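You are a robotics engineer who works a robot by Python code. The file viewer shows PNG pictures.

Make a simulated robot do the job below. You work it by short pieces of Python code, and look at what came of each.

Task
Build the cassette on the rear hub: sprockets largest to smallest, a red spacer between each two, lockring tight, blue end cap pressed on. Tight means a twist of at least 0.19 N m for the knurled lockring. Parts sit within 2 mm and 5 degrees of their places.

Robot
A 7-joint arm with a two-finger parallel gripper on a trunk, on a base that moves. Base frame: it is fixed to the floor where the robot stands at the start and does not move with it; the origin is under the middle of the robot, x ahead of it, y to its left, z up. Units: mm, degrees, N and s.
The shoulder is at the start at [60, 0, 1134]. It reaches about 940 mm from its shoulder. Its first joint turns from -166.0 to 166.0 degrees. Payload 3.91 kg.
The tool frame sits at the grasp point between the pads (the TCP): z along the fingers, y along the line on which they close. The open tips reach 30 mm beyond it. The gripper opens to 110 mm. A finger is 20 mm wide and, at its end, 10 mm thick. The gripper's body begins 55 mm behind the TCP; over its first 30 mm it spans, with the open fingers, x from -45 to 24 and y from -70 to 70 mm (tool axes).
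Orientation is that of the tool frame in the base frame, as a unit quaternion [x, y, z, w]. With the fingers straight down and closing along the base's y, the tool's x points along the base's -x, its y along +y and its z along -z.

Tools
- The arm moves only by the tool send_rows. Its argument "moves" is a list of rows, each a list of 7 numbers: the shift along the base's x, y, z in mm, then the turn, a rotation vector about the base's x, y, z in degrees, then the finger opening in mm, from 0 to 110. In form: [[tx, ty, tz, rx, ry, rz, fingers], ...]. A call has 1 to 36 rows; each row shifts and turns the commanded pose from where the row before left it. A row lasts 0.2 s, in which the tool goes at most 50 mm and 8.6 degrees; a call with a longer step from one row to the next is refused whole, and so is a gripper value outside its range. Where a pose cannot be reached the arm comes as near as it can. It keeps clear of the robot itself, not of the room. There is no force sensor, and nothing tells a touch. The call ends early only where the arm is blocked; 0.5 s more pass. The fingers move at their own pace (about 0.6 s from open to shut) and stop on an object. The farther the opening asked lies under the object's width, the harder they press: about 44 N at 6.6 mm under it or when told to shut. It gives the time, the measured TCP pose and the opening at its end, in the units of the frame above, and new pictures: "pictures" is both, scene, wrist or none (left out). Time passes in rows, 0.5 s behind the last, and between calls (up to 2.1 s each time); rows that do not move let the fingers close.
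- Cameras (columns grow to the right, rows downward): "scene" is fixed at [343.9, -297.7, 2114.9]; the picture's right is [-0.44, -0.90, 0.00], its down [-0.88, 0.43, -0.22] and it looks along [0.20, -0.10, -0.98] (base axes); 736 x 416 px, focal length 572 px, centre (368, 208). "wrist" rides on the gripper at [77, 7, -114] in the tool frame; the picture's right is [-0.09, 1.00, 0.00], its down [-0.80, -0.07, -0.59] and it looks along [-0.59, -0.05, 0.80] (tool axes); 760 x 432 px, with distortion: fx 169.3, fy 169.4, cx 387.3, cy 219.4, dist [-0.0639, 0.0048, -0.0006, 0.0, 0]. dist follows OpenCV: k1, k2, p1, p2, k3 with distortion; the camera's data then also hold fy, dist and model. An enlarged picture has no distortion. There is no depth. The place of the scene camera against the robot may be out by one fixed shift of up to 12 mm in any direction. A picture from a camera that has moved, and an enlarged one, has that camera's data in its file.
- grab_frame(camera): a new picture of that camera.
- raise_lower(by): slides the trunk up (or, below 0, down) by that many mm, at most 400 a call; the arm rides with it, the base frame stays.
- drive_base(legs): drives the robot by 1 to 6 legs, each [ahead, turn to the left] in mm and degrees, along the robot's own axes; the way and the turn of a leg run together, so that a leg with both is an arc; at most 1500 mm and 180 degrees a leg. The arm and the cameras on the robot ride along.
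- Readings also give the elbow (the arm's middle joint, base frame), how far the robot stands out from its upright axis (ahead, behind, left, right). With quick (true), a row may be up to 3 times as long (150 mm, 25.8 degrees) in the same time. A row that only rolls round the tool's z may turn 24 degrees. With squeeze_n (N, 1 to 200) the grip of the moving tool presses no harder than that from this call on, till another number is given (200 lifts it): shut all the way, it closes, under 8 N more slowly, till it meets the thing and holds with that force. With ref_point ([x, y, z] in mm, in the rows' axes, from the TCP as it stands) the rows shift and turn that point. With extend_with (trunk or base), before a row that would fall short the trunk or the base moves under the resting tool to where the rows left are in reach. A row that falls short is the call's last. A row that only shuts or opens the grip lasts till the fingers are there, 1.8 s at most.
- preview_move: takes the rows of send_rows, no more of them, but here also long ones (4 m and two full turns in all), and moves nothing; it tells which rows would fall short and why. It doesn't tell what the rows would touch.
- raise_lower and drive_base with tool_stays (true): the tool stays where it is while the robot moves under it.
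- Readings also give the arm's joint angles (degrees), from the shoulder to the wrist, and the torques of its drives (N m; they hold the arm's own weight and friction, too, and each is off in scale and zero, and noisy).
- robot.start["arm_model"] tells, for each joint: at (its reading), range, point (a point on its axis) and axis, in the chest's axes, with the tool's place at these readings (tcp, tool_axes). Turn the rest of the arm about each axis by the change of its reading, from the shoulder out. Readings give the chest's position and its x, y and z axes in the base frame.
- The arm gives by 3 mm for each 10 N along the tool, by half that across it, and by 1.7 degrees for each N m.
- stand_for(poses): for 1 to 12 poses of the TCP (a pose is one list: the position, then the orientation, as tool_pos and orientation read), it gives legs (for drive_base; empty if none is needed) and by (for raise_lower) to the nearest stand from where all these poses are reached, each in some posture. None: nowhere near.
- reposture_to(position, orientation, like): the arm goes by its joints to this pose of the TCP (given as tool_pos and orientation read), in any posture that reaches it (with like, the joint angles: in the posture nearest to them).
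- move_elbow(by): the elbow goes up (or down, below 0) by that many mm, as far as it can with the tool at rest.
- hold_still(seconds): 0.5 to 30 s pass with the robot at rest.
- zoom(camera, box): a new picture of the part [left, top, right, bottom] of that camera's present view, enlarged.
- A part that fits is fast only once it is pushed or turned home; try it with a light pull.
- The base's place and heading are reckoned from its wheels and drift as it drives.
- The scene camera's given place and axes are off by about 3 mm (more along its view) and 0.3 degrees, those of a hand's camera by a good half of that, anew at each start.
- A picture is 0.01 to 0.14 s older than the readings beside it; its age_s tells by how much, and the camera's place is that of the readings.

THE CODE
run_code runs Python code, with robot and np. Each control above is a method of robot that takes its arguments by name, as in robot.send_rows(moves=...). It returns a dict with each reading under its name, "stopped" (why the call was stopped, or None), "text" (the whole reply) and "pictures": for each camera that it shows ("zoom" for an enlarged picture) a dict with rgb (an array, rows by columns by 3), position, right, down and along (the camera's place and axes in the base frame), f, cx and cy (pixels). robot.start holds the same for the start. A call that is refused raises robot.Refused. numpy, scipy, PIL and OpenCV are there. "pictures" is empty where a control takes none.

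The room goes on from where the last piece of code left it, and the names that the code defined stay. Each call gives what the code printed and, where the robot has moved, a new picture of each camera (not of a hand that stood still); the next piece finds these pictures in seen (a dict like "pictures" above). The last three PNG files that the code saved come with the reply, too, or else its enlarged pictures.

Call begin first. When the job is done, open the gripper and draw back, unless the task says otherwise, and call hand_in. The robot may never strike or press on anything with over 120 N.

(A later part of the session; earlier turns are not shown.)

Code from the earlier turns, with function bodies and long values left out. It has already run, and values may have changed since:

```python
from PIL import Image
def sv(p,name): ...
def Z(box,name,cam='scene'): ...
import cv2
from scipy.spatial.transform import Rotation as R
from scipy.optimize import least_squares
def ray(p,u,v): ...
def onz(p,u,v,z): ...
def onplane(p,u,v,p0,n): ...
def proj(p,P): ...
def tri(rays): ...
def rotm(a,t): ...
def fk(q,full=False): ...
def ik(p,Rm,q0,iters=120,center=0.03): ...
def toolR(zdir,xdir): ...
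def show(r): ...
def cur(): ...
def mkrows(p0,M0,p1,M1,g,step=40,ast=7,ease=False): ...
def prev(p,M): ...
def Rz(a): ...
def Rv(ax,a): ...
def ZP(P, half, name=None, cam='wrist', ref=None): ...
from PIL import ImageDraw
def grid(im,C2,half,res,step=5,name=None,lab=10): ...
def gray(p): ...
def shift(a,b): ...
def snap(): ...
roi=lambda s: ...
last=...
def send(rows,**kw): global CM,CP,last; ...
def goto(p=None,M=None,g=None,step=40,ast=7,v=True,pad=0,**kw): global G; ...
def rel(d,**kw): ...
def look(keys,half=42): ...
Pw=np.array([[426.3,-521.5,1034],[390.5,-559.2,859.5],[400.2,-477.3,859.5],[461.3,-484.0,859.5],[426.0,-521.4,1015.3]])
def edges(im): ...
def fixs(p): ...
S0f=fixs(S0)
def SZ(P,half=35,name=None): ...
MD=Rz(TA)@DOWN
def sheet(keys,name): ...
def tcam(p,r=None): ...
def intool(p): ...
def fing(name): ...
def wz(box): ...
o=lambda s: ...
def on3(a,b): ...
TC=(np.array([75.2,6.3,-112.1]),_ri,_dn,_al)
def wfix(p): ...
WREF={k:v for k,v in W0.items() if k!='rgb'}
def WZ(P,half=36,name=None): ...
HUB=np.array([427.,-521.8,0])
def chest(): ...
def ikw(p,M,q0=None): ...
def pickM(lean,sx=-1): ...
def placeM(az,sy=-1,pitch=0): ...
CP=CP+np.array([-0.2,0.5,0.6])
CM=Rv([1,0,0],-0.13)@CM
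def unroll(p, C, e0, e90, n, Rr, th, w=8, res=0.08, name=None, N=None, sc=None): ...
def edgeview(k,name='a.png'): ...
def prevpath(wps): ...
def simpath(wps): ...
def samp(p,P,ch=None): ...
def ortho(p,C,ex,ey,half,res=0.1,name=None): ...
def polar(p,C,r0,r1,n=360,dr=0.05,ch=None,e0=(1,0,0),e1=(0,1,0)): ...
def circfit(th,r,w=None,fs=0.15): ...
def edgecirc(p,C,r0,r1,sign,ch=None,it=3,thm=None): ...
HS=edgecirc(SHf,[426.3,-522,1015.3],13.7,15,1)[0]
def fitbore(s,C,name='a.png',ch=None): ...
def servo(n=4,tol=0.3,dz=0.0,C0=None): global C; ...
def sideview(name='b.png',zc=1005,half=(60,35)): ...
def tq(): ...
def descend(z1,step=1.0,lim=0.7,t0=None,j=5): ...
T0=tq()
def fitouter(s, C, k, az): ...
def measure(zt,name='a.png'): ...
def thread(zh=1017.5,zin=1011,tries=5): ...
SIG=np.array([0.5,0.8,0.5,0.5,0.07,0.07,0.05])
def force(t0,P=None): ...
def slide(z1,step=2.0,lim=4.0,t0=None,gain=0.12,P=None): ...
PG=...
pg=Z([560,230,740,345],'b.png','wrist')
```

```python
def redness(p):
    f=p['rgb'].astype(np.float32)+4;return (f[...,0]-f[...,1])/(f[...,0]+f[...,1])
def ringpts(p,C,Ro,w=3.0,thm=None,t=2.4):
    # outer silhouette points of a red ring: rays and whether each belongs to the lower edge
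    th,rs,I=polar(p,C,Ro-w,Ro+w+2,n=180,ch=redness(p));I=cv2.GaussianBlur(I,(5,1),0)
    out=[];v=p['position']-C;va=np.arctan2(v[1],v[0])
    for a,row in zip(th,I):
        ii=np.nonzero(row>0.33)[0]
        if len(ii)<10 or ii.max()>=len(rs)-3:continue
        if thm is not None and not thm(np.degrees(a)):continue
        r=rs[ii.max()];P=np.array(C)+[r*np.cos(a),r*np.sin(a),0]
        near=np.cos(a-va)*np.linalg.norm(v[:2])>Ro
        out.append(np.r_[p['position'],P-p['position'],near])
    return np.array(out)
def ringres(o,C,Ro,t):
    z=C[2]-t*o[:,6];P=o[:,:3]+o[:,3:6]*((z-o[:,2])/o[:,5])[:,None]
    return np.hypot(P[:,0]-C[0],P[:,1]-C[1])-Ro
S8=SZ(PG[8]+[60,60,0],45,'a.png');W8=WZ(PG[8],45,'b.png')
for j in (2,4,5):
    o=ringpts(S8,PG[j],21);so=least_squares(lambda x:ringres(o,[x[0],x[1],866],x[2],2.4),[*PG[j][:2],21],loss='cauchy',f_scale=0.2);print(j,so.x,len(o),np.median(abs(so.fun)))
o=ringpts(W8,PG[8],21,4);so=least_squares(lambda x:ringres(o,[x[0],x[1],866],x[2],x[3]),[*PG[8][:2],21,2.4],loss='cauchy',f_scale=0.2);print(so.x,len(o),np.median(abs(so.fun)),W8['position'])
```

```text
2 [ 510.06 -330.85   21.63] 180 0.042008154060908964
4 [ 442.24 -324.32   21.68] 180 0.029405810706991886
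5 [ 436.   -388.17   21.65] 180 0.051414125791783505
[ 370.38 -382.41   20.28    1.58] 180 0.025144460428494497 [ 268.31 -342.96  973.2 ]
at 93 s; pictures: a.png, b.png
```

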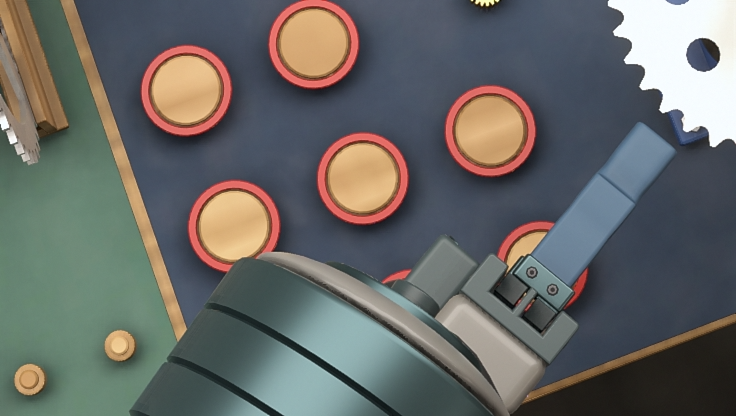

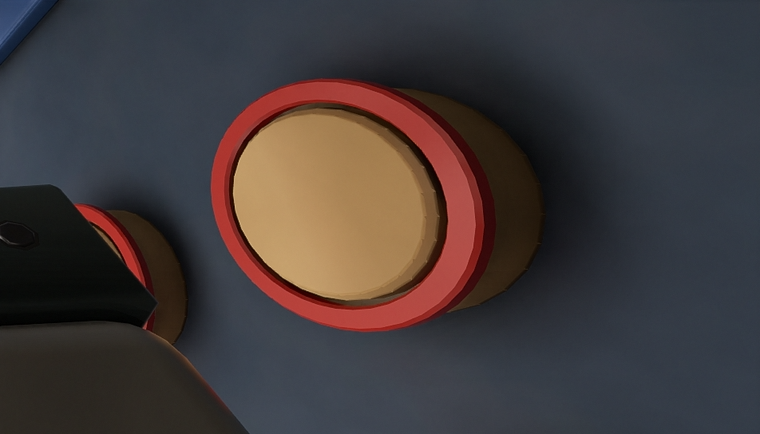

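```python
raw=robot.zoom(camera='wrist',box=[500,185,660,275])['pictures']['zoom']
print({a:(b.tolist() if hasattr(b,'tolist') else b) for a,b in raw.items() if a!='rgb'})
print({a:(np.round(b,4).tolist() if hasattr(b,'tolist') else b) for a,b in W8.items() if a not in('rgb','CM')})
w=wfix(robot.grab_frame(camera='wrist')['pictures']['wrist'])
I=Image.fromarray(w['rgb']).resize((1520,864),Image.BICUBIC);d=ImageDraw.Draw(I)
tt=np.linspace(0,2*np.pi,60)
for j in PG:
    d.line([tuple(x) for x in proj(w,PG[j]+[-1.5,-1.3,0]+21.4*np.c_[np.cos(tt),np.sin(tt),0*tt])*2],fill=(0,255,0))
for P in Pw:
    u,v=proj(w,P)[0]*2;d.ellipse([u-3,v-3,u+3,v+3],outline=(255,0,0))
I.save('a.png')
```

```text
{'position': [264.4, -342.1, 973.5], 'right': [0.0801, 0.0339, -0.9962], 'down': [0.492, 0.8679, 0.0692], 'along': [0.8669, -0.4957, 0.0528], 'f': 594.7, 'cx': -407.8, 'cy': 169.7, 'age_s': 0.047}
{'position': [268.3142, -342.9585, 973.2], 'right': [0.0807, 0.0352, -0.9961], 'down': [0.4916, 0.8679, 0.0705], 'along': [0.8671, -0.4954, 0.0527], 'f': 622.8, 'cx': -370.8, 'cy': 152.1, 'age_s': 0.047, 'CP': [382.4825, -414.9797, 979.5]}
at 93 s; pictures: a.png
```

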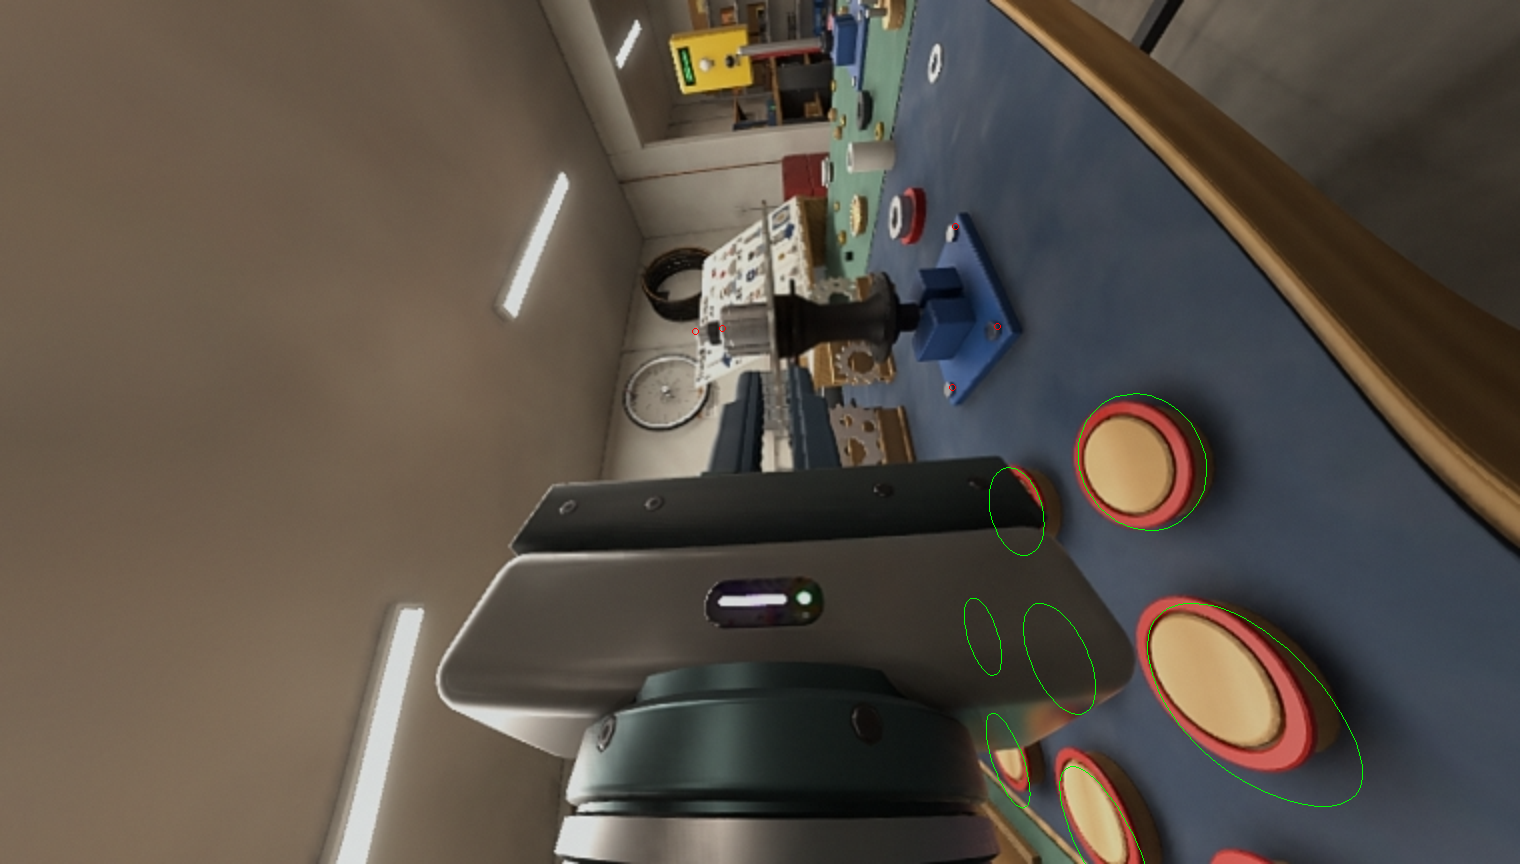

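```python
CAL=[(W8,8)]
def calviews(js):
    for j in js:
        u,v=proj(wfix(WREF),PG[j])[0]
        if 60<u<700 and 25<v<215:CAL.append((WZ(PG[j],36),j))
calviews([7])
goto(CP+[10,30,70],g=56)
goto([450,-350,1010],MD,pad=1);calviews([2,3,4,5,7,8])
goto([470,-340,930],MD,pad=1);calviews([3,4,5,6,7,8])
goto([440,-320,940],Rz(70)@MD,pad=1);calviews([2,4,5,7,8])
goto([440,-330,1020],Rz(70)@MD,pad=1);calviews([2,4,5,7,8])
goto([410,-320,950],Rz(140)@MD,pad=1);calviews([1,2,4,5,8])
print(len(CAL))
```

```text
at [ 390.7 -385.1 1051.4] err [-1.78 -0.12  1.9 ] ang [-0.02  0.08  0.01] g 55.9 q [-27.7, 41.7, 13.4, 135.4, -79.7, 99.4, 87.9] t 93.6
at [ 449.5 -348.5 1010.3] err [-0.5  1.5  0.3] ang [-0.1   0.23  0.14] g 55.9 q [20.9, 26.2, 37.3, 121.2, -24.5, 40.2, 34.8] t 97.0
at [ 467.8 -342.   928.7] err [-2.2 -2.  -1.3] ang [-0.1   0.23  0.14] g 55.9 q [12.9, 37.6, 29.3, 119.1, -34.5, 32.0, 43.3] t 98.1
at [ 441.  -320.5  940. ] err [ 1.  -0.5  0. ] ang [-0.26 -0.44  0.14] g 55.9 q [22.8, 39.5, 45.7, 124.0, -50.0, 36.9, -8.9] t 100.4
at [ 440.1 -330.  1019. ] err [ 0.1  0.  -1. ] ang [-0.06  0.1   0.14] g 55.9 q [33.9, 31.9, 57.8, 122.4, -38.4, 46.1, -19.5] t 101.6
at [ 411.1 -320.6  950.9] err [ 1.1 -0.6  0.9] ang [0.   0.   0.27] g 55.9 q [35.0, 45.4, 62.0, 129.4, -62.3, 45.3, -67.0] t 104.1
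28
at 104 s; pictures: scene, wrist, 297_zoom.png, 298_zoom.png, 299_zoom.png
```

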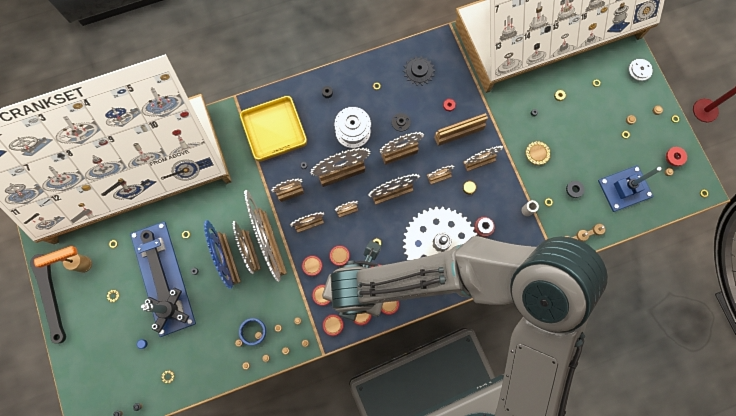

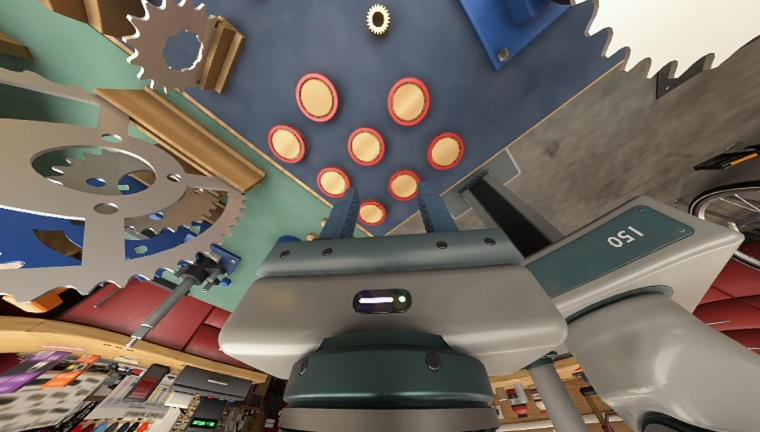

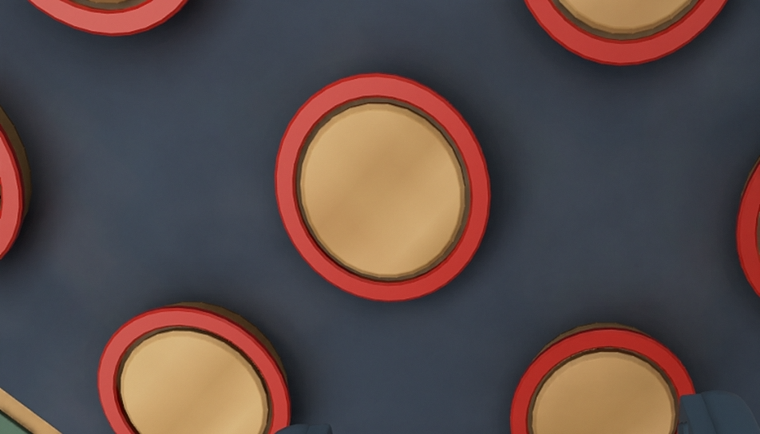

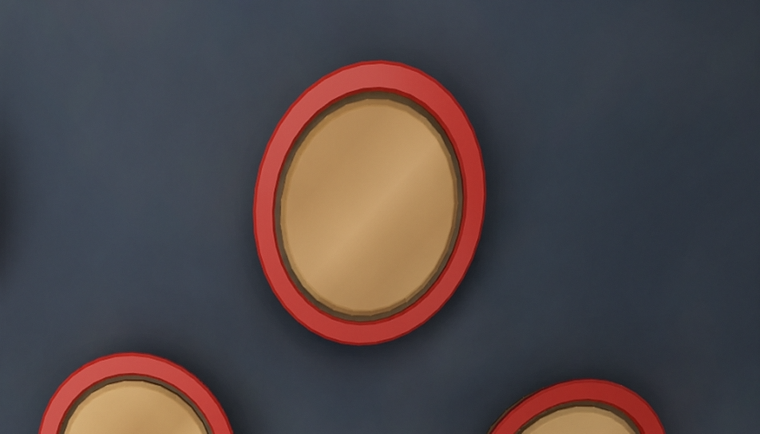

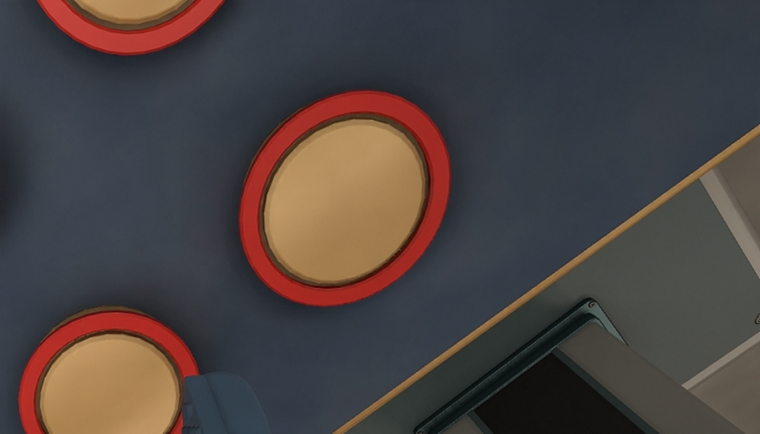

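```python
OB=[]
for p,j in CAL:
    Cg=PG[j].copy()
    o=ringpts(p,Cg,21,6)
    if len(o)<100:continue
    so=least_squares(lambda x:ringres(o,[x[0],x[1],866],x[2],2.0),[*Cg[:2],21],loss='cauchy',f_scale=0.2)
    o=ringpts(p,[so.x[0],so.x[1],866],so.x[2],1.5);o=o[np.abs(ringres(o,[so.x[0],so.x[1],866],so.x[2],2.0))<0.6][::3]
    print(j,p['CP'],so.x,so.x[:2]-Cg[:2],len(o))
    OB.append((j,p['CP'],p['CM'],o[:,3:6]@p['CM'],o[:,6]))
keys=sorted({tuple(np.round(o[1],1)) for o in OB})
def bres(x,pr=True):
    tp=x[:3];dR=R.from_rotvec(x[3:6],degrees=True).as_matrix();z,Ro,t=x[6:9];pg=x[9:25].reshape(8,2);dp=x[25:].reshape(-1,6);out=[]
    for j,cp,cm,d,near in OB:
        e=dp[keys.index(tuple(np.round(cp,1)))];cm2=R.from_rotvec(e[3:],degrees=True).as_matrix()@cm
        o=np.c_[np.tile(cp+e[:3]+cm2@tp,(len(d),1)),d@dR.T@cm2.T,near]
        out.append(ringres(o,[*pg[j-1],z],Ro,t)/0.3)
    return np.r_[np.concatenate(out),(dp/[0.7,0.7,0.7,0.12,0.12,0.12]).ravel(),x[3:6]/0.2,(tp-[77,7,-114])/2.5,(pg-np.array([PG[j][:2] for j in PG])).ravel()/20]
x0=np.r_[TC[0],0,0,0,866,21,2.2,np.array([PG[j][:2] for j in PG]).ravel(),np.zeros(6*len(keys))]
so=least_squares(bres,x0);x=so.x;sd=np.sqrt(np.diag(np.linalg.inv(so.jac.T@so.jac)))
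print(x[:9],sd[:9]);print(x[9:25].reshape(8,2)-x0[9:25].reshape(8,2));print(keys);print(x[25:].reshape(-1,6));print(np.std(so.fun))
```

```text
8 [ 382.48 -414.98  979.5 ] [ 370.54 -382.47   20.18] [ 1.7  -1.87] 60
2 [ 450. -350. 1010.] [ 511.74 -335.65   20.7 ] [ 1.37 -5.07] 60
3 [ 450. -350. 1010.] [ 453.28 -266.9    20.71] [ 4.14 -7.25] 60
4 [ 450. -350. 1010.] [ 446.3  -328.29   20.78] [ 2.82 -5.32] 60
5 [ 450. -350. 1010.] [ 439.35 -389.75   20.75] [ 1.58 -2.95] 59
7 [ 450. -350. 1010.] [ 381.01 -320.96   20.81] [ 6.27 -3.44] 60
8 [ 450. -350. 1010.] [ 374.1  -382.43   20.75] [ 5.27 -1.84] 60
3 [ 470. -340.  930.] [ 455.16 -264.11   20.48] [ 6.03 -4.46] 55
4 [ 470. -340.  930.] [ 448.22 -325.04   20.54] [ 4.75 -2.07] 60
5 [ 470. -340.  930.] [ 441.31 -385.95   20.46] [3.54 0.85] 53
7 [ 470. -340.  930.] [ 383.57 -317.83   20.58] [ 8.83 -0.31] 49
8 [ 470. -340.  930.] [ 376.69 -378.6    20.5 ] [7.86 1.99] 59
2 [ 440. -320.  940.] [ 509.67 -334.76   20.15] [-0.69 -4.18] 40
4 [ 440. -320.  940.] [ 445.2  -327.28   20.46] [ 1.73 -4.31] 51
5 [ 440. -320.  940.] [ 438.42 -388.01   20.49] [ 0.65 -1.21] 60
7 [ 440. -320.  940.] [ 380.59 -319.95   20.55] [ 5.84 -2.43] 60
8 [ 440. -320.  940.] [ 373.93 -380.86   20.56] [ 5.1  -0.26] 60
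2 [ 440. -330. 1020.] [ 511.58 -333.85   20.78] [ 1.22 -3.27] 52
4 [ 440. -330. 1020.] [ 446.01 -326.83   20.82] [ 2.54 -3.86] 60
5 [ 440. -330. 1020.] [ 439.38 -388.47   20.85] [ 1.61 -1.67] 60
7 [ 440. -330. 1020.] [ 380.62 -319.67   20.84] [ 5.87 -2.16] 60
8 [ 440. -330. 1020.] [ 373.93 -381.39   20.84] [ 5.1 -0.8] 60
1 [ 410. -320.  950.] [ 518.72 -273.63   20.47] [ 1.91 -6.65] 60
2 [ 410. -320.  950.] [ 511.67 -334.58   20.54] [ 1.31 -4.  ] 57
4 [ 410. -320.  950.] [ 446.96 -327.17   20.56] [ 3.49 -4.2 ] 60
5 [ 410. -320.  950.] [ 440.06 -388.08   20.57] [ 2.3  -1.28] 60
8 [ 410. -320.  950.] [ 375.3  -380.67   20.51] [ 6.47 -0.08] 60
[  76.92    6.21 -114.9     0.09    0.02   -0.13  860.27   21.5     1.21] [0.59 0.42 0.72 0.07 0.08 0.17 1.02 0.13 0.12]
[[ 5.1  -3.31]
 [ 4.5  -3.23]
 [ 5.18 -3.3 ]
 [ 3.87 -3.46]
 [ 2.64 -3.18]
 [ 0.    0.  ]
 [ 5.14 -1.54]
 [ 4.1  -2.02]]
[(np.float64(382.5), np.float64(-415.0), np.float64(979.5)), (np.float64(410.0), np.float64(-320.0), np.float64(950.0)), (np.float64(440.0), np.float64(-330.0), np.float64(1020.0)), (np.float64(440.0), np.float64(-320.0), np.float64(940.0)), (np.float64(450.0), np.float64(-350.0), np.float64(1010.0)), (np.float64(470.0), np.float64(-340.0), np.float64(930.0))]
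[[ 0.06  0.29  0.17  0.05  0.06 -0.  ]
 [-0.48 -0.46  0.2  -0.04  0.07  0.14]
 [ 0.41  0.02 -0.13  0.02  0.01 -0.19]
 [ 0.42 -0.09  0.22 -0.02 -0.22 -0.03]
 [ 0.7   1.53  0.23  0.09  0.03  0.06]
 [-1.16 -1.26 -0.69 -0.07  0.09  0.03]]
0.2299594260288382
at 104 s; pictures: none, as the robot has not moved
```

```python
dR=R.from_rotvec(x[3:6],degrees=True).as_matrix()
TC=(np.array([76.7,6.25,-114.6]),dR@TC[1],dR@TC[2],dR@TC[3])
ZS=860.3
for j in PG:PG[j]=np.r_[x[9:25].reshape(8,2)[j-1],ZS]
PG[6][:2]+=[5.3,-1.8];print(PG)
print('chainring',onz(S0f,247,192,950),onz(S0f,279,280,950))
def ringfit(p,C,w=4,freeR=True,thm=None):
    C=np.array(C,float);Ro=21.5
    for ww in (w,1.5):
        o=ringpts(p,C,Ro,ww,thm)
        so=least_squares(lambda x:ringres(o,[x[0],x[1],C[2]],x[2],1.2),[*C[:2],Ro],loss='cauchy',f_scale=0.1);C[:2]=so.x[:2];Ro=so.x[2]
    zi=p['position'][2]-(p['position'][2]-C[2])*21.5/Ro
    print('ring',C,'R %.2f (z by size %.1f) n %d res %.3f'%(Ro,zi,len(o),np.median(abs(so.fun))));return C,Ro
last=robot.move_elbow(by=60);print(last['elbow'],last['joint angles'])
j=4
goto([*PG[j][:2],950],MD)
goto([*PG[j][:2],905],MD,g=53,pad=1)
w=WZ(PG[j],40,'a.png');Cs,_=ringfit(w,PG[j]);print(Cs-PG[j])
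```

```text
{1: array([ 521.91, -270.29,  860.3 ]), 2: array([ 514.86, -333.81,  860.3 ]), 3: array([ 454.31, -262.95,  860.3 ]), 4: array([ 447.35, -326.44,  860.3 ]), 5: array([ 440.41, -389.99,  860.3 ]), 6: array([ 386.38, -255.77,  860.3 ]), 7: array([ 379.89, -319.05,  860.3 ]), 8: array([ 372.93, -382.61,  860.3 ])}
chainring [ 704.55 -211.79  950.  ] [ 506.42 -197.23  950.  ]
[255.4, -450.9, 1443.4] [15.6, 31.0, 36.1, 129.4, -37.4, 30.0, -88.1]
at [ 447.2 -325.2  949.7] err [-0.15  1.24 -0.3 ] ang [ 0.12  0.11 -0.2 ] g 55.9 q [-12.5, 29.4, 1.1, 122.4, -0.8, 28.4, 16.5] t 109.7
at [ 447.1 -324.2  908. ] err [-0.25  2.24  3.  ] ang [ 0.12  0.11 -0.2 ] g 53.4 q [-12.8, 35.5, 0.9, 122.4, -0.9, 22.3, 16.6] t 110.6
ring [ 445.62 -327.76  860.3 ] R 21.27 (z by size 858.6) n 175 res 0.037
[-1.73 -1.32  0.  ]
at 111 s; pictures: scene, wrist, a.png
```

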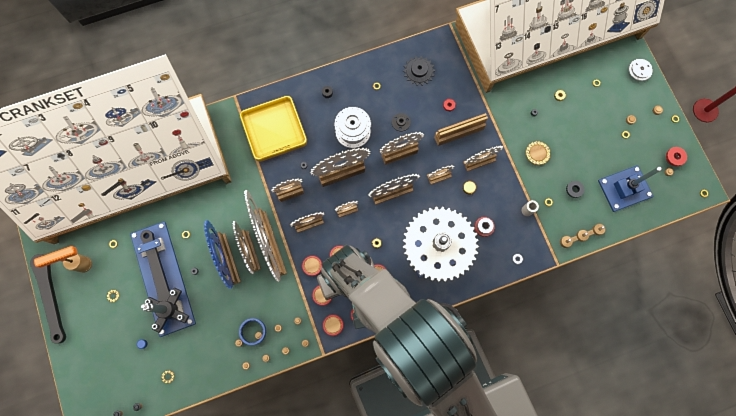

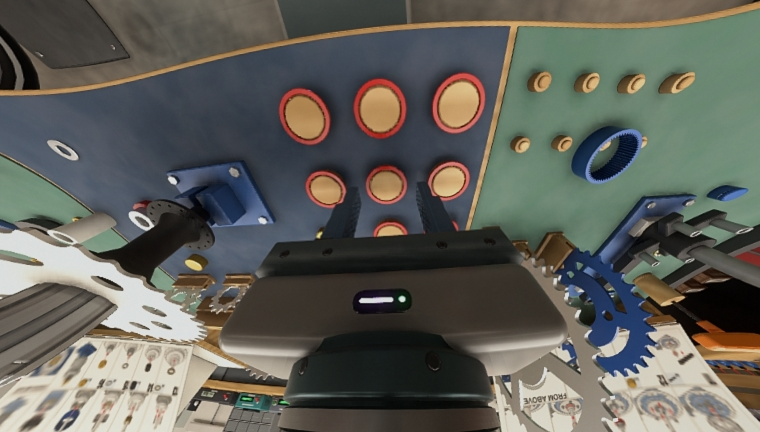

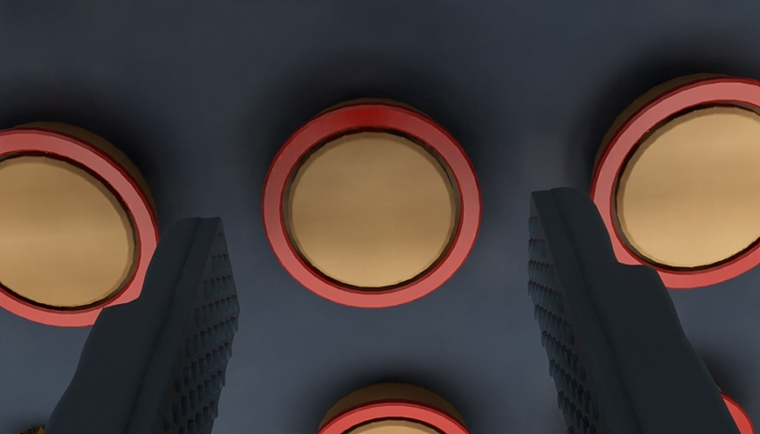

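```python
def ring3(C,w=4,name='a.png',thm=None):
    p=WZ(C,36,name);Cs,Ro=ringfit(p,C,w,thm=thm);P=p['position']+(Cs-p['position'])*21.5/Ro
    t=CM.T@(P-CP);print(' in tool',t,'world',P);return P,t
P,t=ring3(PG[j])
goto([P[0],P[1],P[2]+25.6+2],step=8,pad=1);P,t=ring3(P)
goto([P[0],P[1],P[2]+25.6],step=8,pad=1);P,t=ring3(P)
```

```text
ring [ 445.6 -327.7  860.3] R 21.26 (z by size 858.5) n 171 res 0.018
 in tool [ 0.79 -1.5  46.47] world [ 446.42 -327.86  858.53]
at [ 447.9 -328.5  885.3] err [ 1.48 -0.64 -0.83] ang [ 0.12  0.11 -0.2 ] g 53.4 q [-12.5, 38.2, 0.8, 122.3, -1.0, 19.7, 16.4] t 111.6
ring [ 445.6  -326.82  858.53] R 21.53 (z by size 858.7) n 146 res 0.033
 in tool [ 1.02  0.97 27.4 ] world [ 445.5  -326.8   858.73]
at [ 446.4 -325.9  885.7] err [0.9  0.9  1.37] ang [ 0.12  0.11 -0.2 ] g 53.4 q [-12.8, 38.2, 0.8, 122.5, -1.0, 19.4, 16.6] t 112.3
ring [ 445.89 -327.1   858.73] R 21.42 (z by size 858.2) n 148 res 0.034
 in tool [-0.7  -0.29 26.11] world [ 446.17 -327.15  858.22]
at 112 s; pictures: scene, wrist, a.png
```

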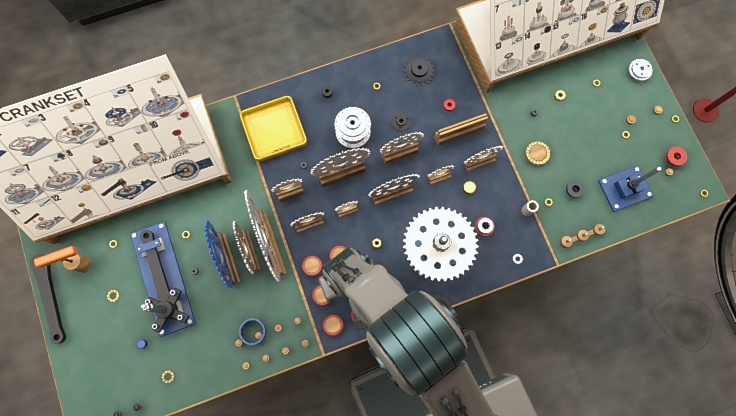

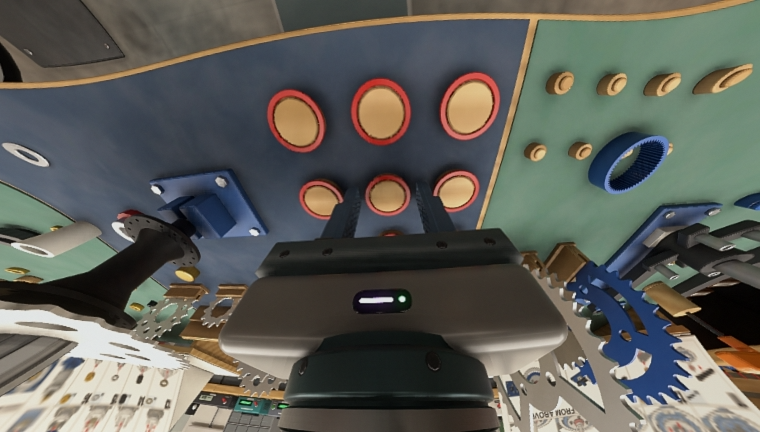

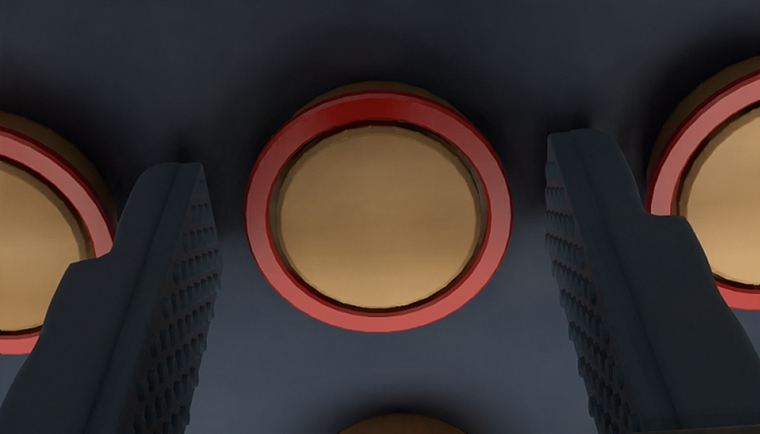

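```python
goto(g=46,v=False);goto(g=0,pad=2,squeeze_n=20)
P,t=ring3(P,name='b.png')
rel([0,0,25],step=8,pad=1);P,t=ring3(P+[0,0,25])
```

```text
at [ 446.6 -325.5  885.5] err [1.1  1.3  1.17] ang [ 0.12  0.11 -0.2 ] g 42.1 q [-12.9, 38.3, 0.7, 122.4, -1.0, 19.4, 16.6] t 113.9
ring [ 446.21 -327.12  858.22] R 21.53 (z by size 858.4) n 142 res 0.034
 in tool [-0.63 -0.24 25.91] world [ 446.1  -327.1   858.42]
at [ 446.  -326.5  909. ] err [ 0.5   0.3  -0.33] ang [ 0.12  0.11 -0.2 ] g 42.1 q [-12.8, 34.9, 0.8, 122.8, -0.9, 22.4, 16.5] t 115.2
ring [ 446.27 -327.07  883.42] R 21.49 (z by size 883.3) n 133 res 0.058
 in tool [-0.84 -0.21 26.  ] world [ 446.31 -327.08  883.33]
at 115 s; pictures: scene, wrist, b.png, a.png
```

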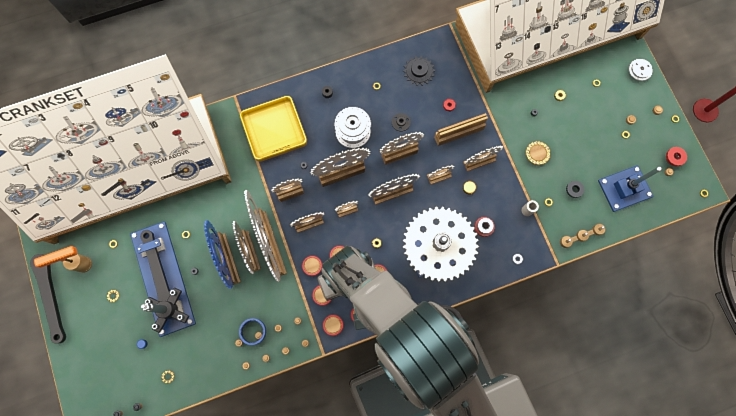

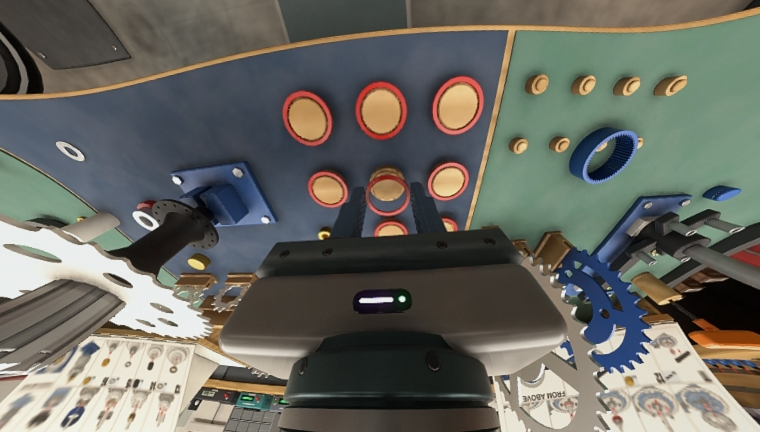

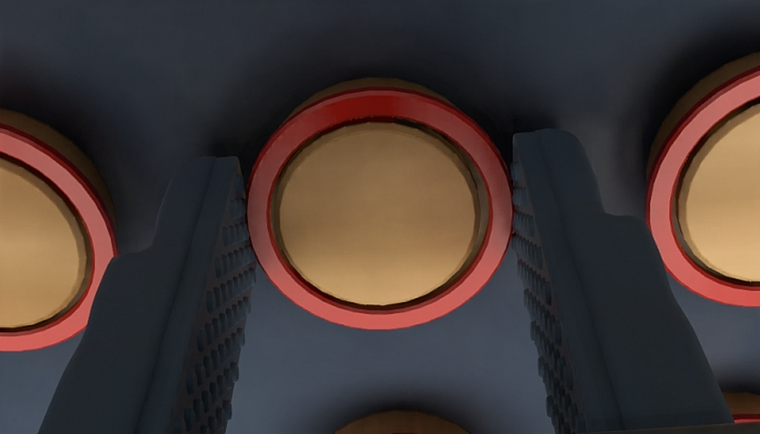

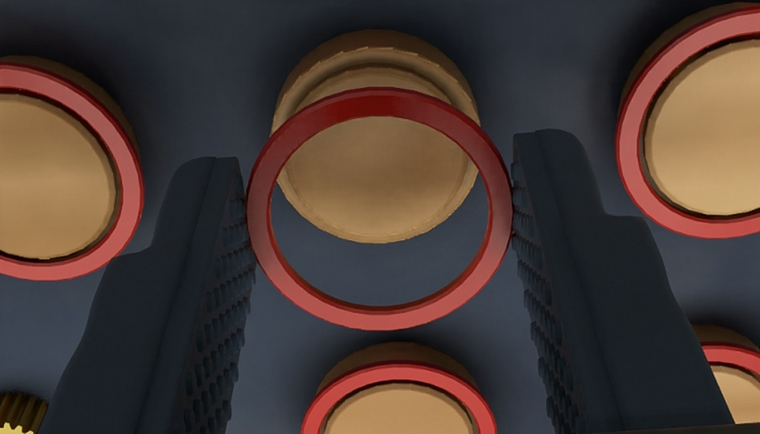

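```python
TS=t.copy()
goto([CP[0],CP[1],1080],v=False)
goto([428,-522.5,1080],MD,pad=1)
def hubfit(name='a.png',C0=None,zt=1015.3,thm=None):
    p=WZ(HUB+[0,0,zt],36);C0=HUB+[0,0,zt] if C0 is None else np.r_[C0[:2],zt]
    g=gray(p)
    # coarse search on the thin bright rim
    best=(-1e9,)
    tt=np.linspace(0,2*np.pi,90,endpoint=False);U=np.c_[np.cos(tt),np.sin(tt),0*tt]
    gs=cv2.GaussianBlur(g,(0,0),1.0)
    D=np.array([[a,b,0] for a in np.arange(-4,4.01,0.2) for b in np.arange(-4,4.01,0.2)])
    f=lambda r:samp(p,(C0+D)[:,None,:]+r*U[None],gs)
    sc=np.clip(f(14.85)-f(13.8),-25,25).mean(1)+np.clip(f(14.85)-f(16.3),-25,25).mean(1)
    C=C0+D[sc.argmax()]
    C1,r1,e1=edgecirc(p,C,13.6,15.0,1,thm=thm);C2,r2,e2=edgecirc(p,C,14.9,16.2,-1,thm=thm)
    im=ortho(p,C1,[1,0,0],[0,1,0],30,0.075);I=Image.fromarray((255*(im/255.)**0.7).astype(np.uint8));d=ImageDraw.Draw(I)
    for r in (r1,):d.ellipse([400-r/0.075,400-r/0.075,400+r/0.075,400+r/0.075],outline=(0,255,0))
    if name:I.save(name)
    print('hub coarse',C[:2],'in',C1[:2],round(r1,2),round(e1,3),'out',C2[:2],round(r2,2),round(e2,3));return C1,r1
Ch,_=hubfit('a.png')
goto([Ch[0]-(CM@TS)[0],Ch[1]-(CM@TS)[1],1015.3+3+2.4+TS[2]],step=10,pad=1)
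Ch,_=hubfit('b.png');print('spacer at',CP+CM@TS)
```

```text
at [ 427.6 -522.8 1079.5] err [-0.4 -0.3 -0.5] ang [-0.1   0.23  0.03] g 42.1 q [8.0, 13.9, -6.9, 118.9, 2.1, 47.5, -13.9] t 118.1
hub coarse [ 427.4 -521.6] in [ 427.64 -521.56] 14.28 0.03 out [ 427.63 -521.56] 15.51 0.036
at [ 428.3 -521.4 1047.7] err [ 1.47 -0.12  1.  ] ang [-0.1   0.23  0.03] g 42.1 q [8.1, 16.9, -6.6, 121.0, 2.7, 42.4, -14.2] t 119.2
hub coarse [ 425.4 -521.6] in [ 425.76 -521.72] 14.12 0.028 out [ 425.7  -521.71] 15.33 0.067
spacer at [ 427.64 -521.56 1020.7 ]
at 119 s; pictures: scene, wrist, a.png, b.png
```

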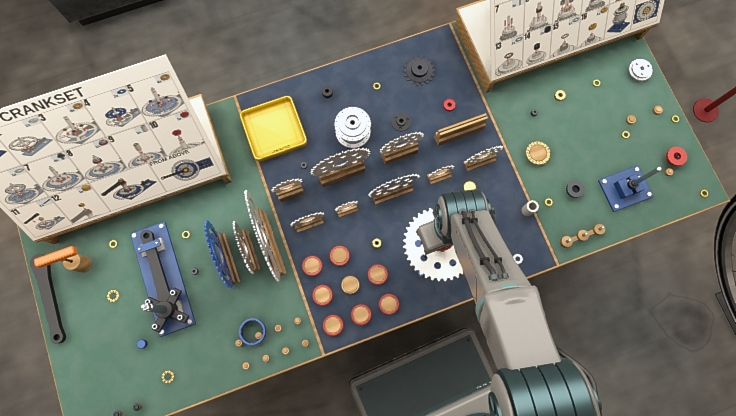

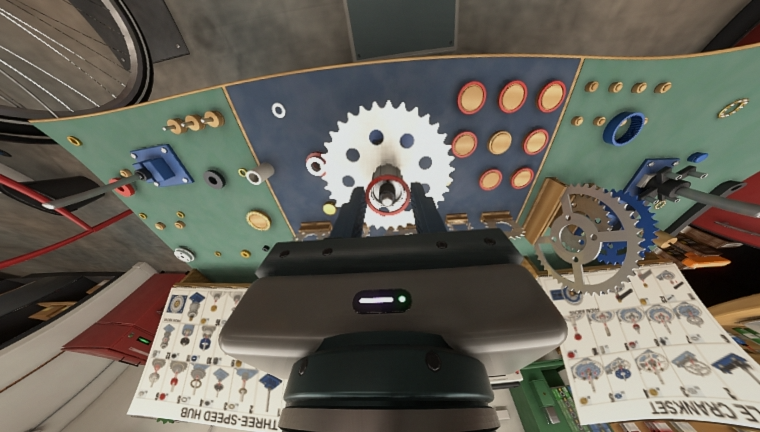

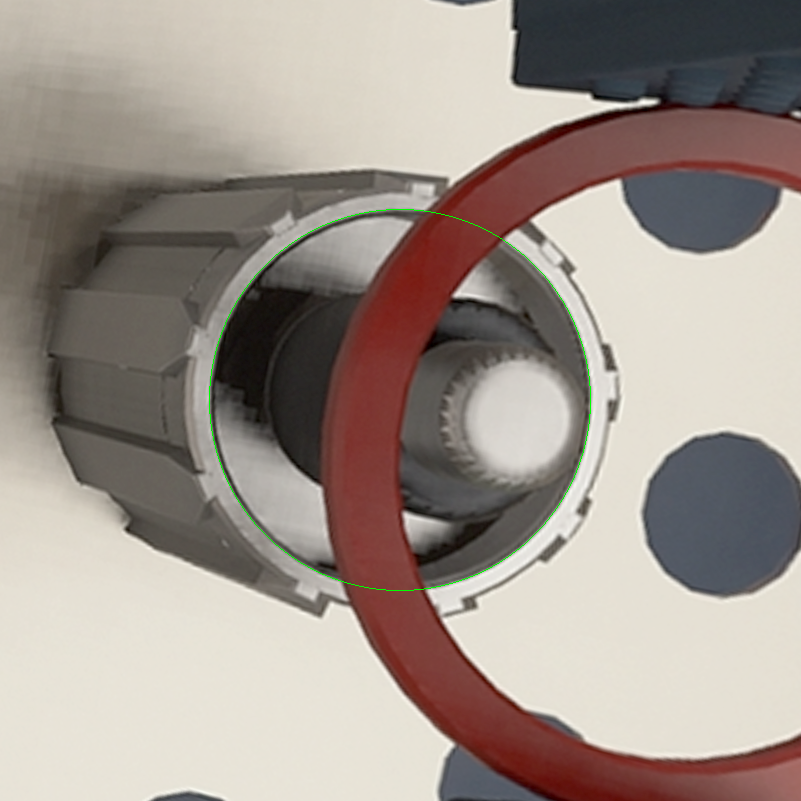

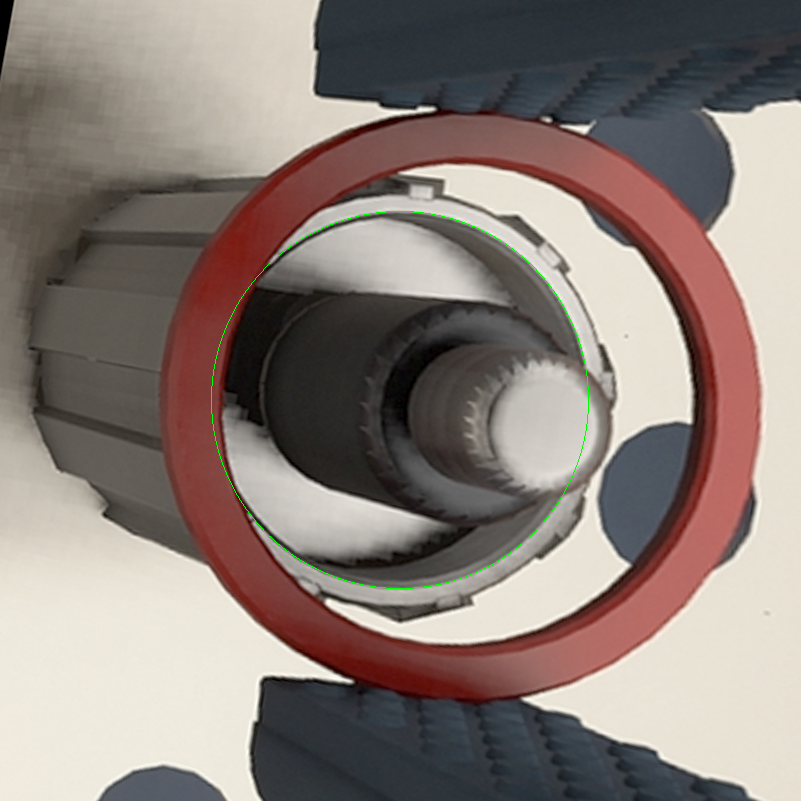

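```python
def hub3(name='b.png',C0=None):
    C,r=hubfit(name,C0);cam=CP+CM@TC[0];P=cam+(C-cam)*14.28/r
    print(' hub rel. held part',P-(CP+CM@TS));return P
def centre(n=3,tol=0.45):
    for i in range(n):
        P=hub3();d=(P-(CP+CM@TS))[:2]
        if np.linalg.norm(d)<tol:break
        rel(np.r_[d*0.75,0],v=False,pad=1)
    return P
P=centre();T0=tq()
for dz in (3,2,2,2,2):
    rel([0,0,-dz],v=False);print(CP[2]-TS[2],force(T0,CP+CM@TS));ring3(CP+CM@TS,w=2)
```

```text
hub coarse [ 425.4 -521.6] in [ 425.76 -521.72] 14.12 0.029 out [ 425.66 -521.69] 15.36 0.092
 hub rel. held part [-1.05 -0.31 -7.03]
hub coarse [ 426.4 -521.2] in [ 426.57 -521.36] 14.15 0.003 out [ 426.49 -521.34] 15.35 0.05
 hub rel. held part [ 0.39  0.31 -6.71]
hub coarse [ 426.6 -521. ] in [ 426.67 -521.1 ] 14.15 0.003 out [ 426.67 -521.09] 15.33 0.071
 hub rel. held part [ 0.2   0.34 -6.71]
1017.7000000000004 [ 0.04 -0.11 -0.31]
ring [ 427.11 -521.61 1017.7 ] R 21.29 (z by size 1016.3) n 151 res 0.049
 in tool [-1.56 -0.33 27.38] world [ 427.86 -521.75 1016.32]
1015.7000000000004 [-0.35 -0.15  1.48]
ring [ 427.11 -521.61 1015.7 ] R 21.30 (z by size 1014.4) n 152 res 0.050
 in tool [-1.52 -0.32 27.3 ] world [ 427.82 -521.73 1014.39]
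1013.7000000000004 [-0.27  0.06  0.72]
ring [ 427.1  -521.61 1013.7 ] R 21.30 (z by size 1012.4) n 150 res 0.056
 in tool [-1.5  -0.32 27.29] world [ 427.8  -521.73 1012.41]
1011.7000000000004 [ 0.07 -0.02 -0.3 ]
ring [ 427.09 -521.62 1011.7 ] R 21.29 (z by size 1010.3) n 151 res 0.051
 in tool [-1.54 -0.33 27.36] world [ 427.83 -521.75 1010.34]
1009.7000000000004 [ 0.01 -2.79  1.7 ]
ring [ 427.09 -521.64 1009.7 ] R 21.28 (z by size 1008.3) n 139 res 0.051
 in tool [-1.58 -0.36 27.44] world [ 427.88 -521.78 1008.25]
at 123 s; pictures: scene, wrist, b.png, a.png
```

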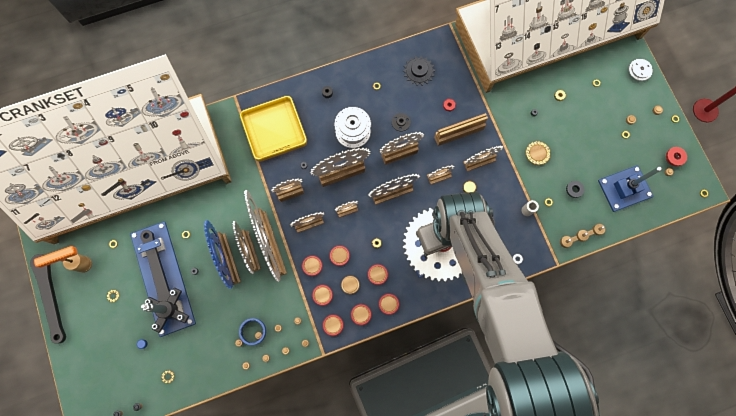

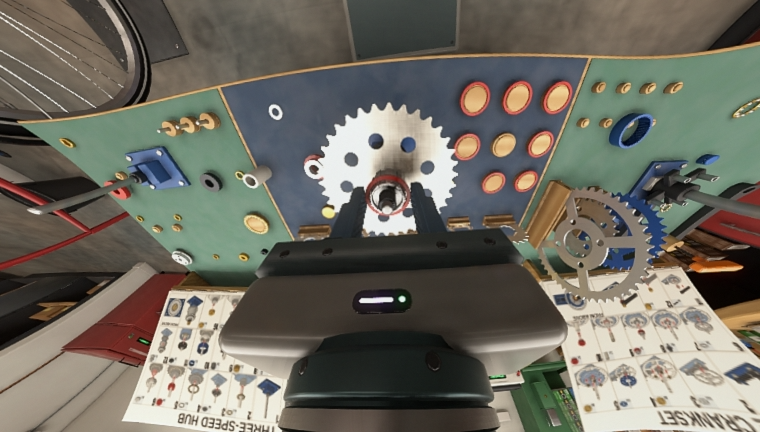

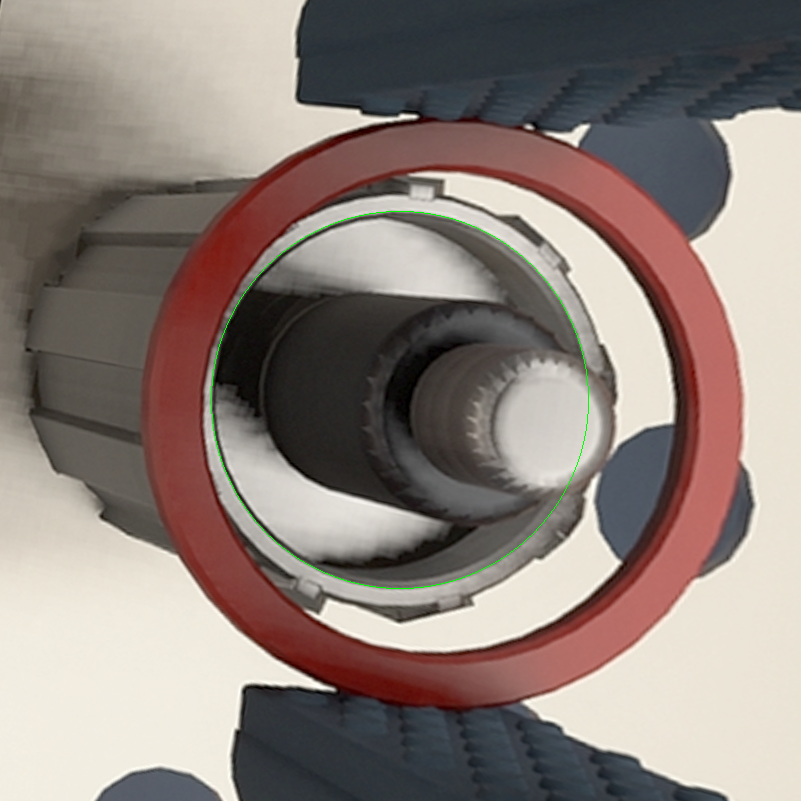

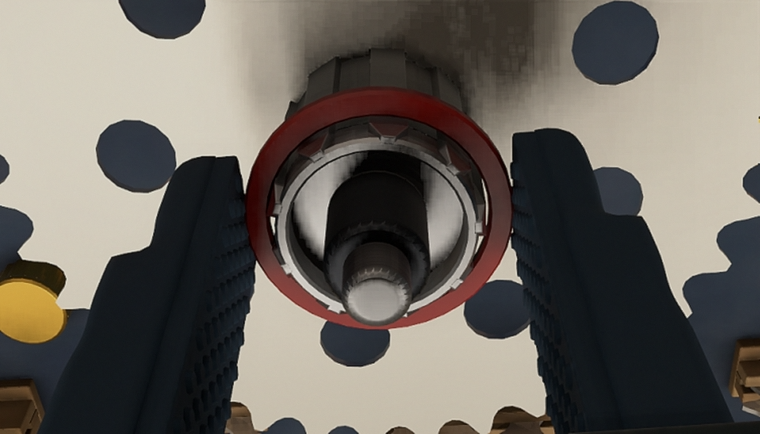

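```python
def slide2(z1,step=3.0,lim=7.0,gain=0.12):
    while CP[2]>z1+1e-6:
        F=force(T0,CP+CM@TS);d=np.clip(F[:2]*gain,-0.5,0.5)
        rel([d[0],d[1],-min(step,CP[2]-z1)],v=False)
        F=force(T0,CP+CM@TS);print('z %.1f'%CP[2],cur()[0]-CP,'F',F)
        if F[2]>lim:return False
    return True
print(slide2(1014,4));print(slide2(1011.5,1.3))
w=WZ(CP+CM@TS,36,'a.png')
goto(g=50,pad=2,squeeze_n=200)
w=WZ(CP+CM@TS,36,'b.png')
goto([CP[0],CP[1],1085],step=20,pad=1)
w=WZ(HUB+[0,0,990],36,'c.png');ringfit(w,HUB+[0,0,983.6])
```

```text
z 1031.7 [-0.74  0.31  0.7 ] F [-0.13 -0.76  1.58]
z 1027.7 [-0.12  1.2   1.2 ] F [-0.26 -0.52 -0.14]
z 1023.7 [ 0.71  0.96 -0.6 ] F [-0.44 -0.29  0.7 ]
z 1019.7 [ 1.26  0.8  -0.5 ] F [-0.43 -0.54 -0.04]
z 1015.7 [ 0.61  0.36 -0.9 ] F [ 1.88  1.11 -0.06]
z 1014.0 [ 0.49  0.33 -0.1 ] F [-0.28 -0.03  1.55]
True
z 1012.7 [ 0.92 -0.07 -0.4 ] F [-0.12 -0.1   0.53]
z 1011.5 [-0.66  0.55  0.9 ] F [ 0.3   0.02 -0.84]
True
at [ 425.7 -521.2 1012.4] err [-0.66  0.55  0.9 ] ang [0.12 0.11 0.03] g 50.0 q [8.7, 20.7, -6.1, 122.8, 3.5, 36.7, -15.0] t 128.1
at [ 426.2 -522.7 1085.1] err [-0.16 -0.95  0.1 ] ang [0.01 0.11 0.03] g 49.7 q [8.1, 13.0, -6.8, 118.8, 1.9, 48.4, -13.8] t 129.3
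ring [ 426.55 -520.83  983.6 ] R 21.06 (z by size 979.1) n 80 res 0.021
at 129 s; pictures: scene, wrist, a.png, b.png, c.png
```

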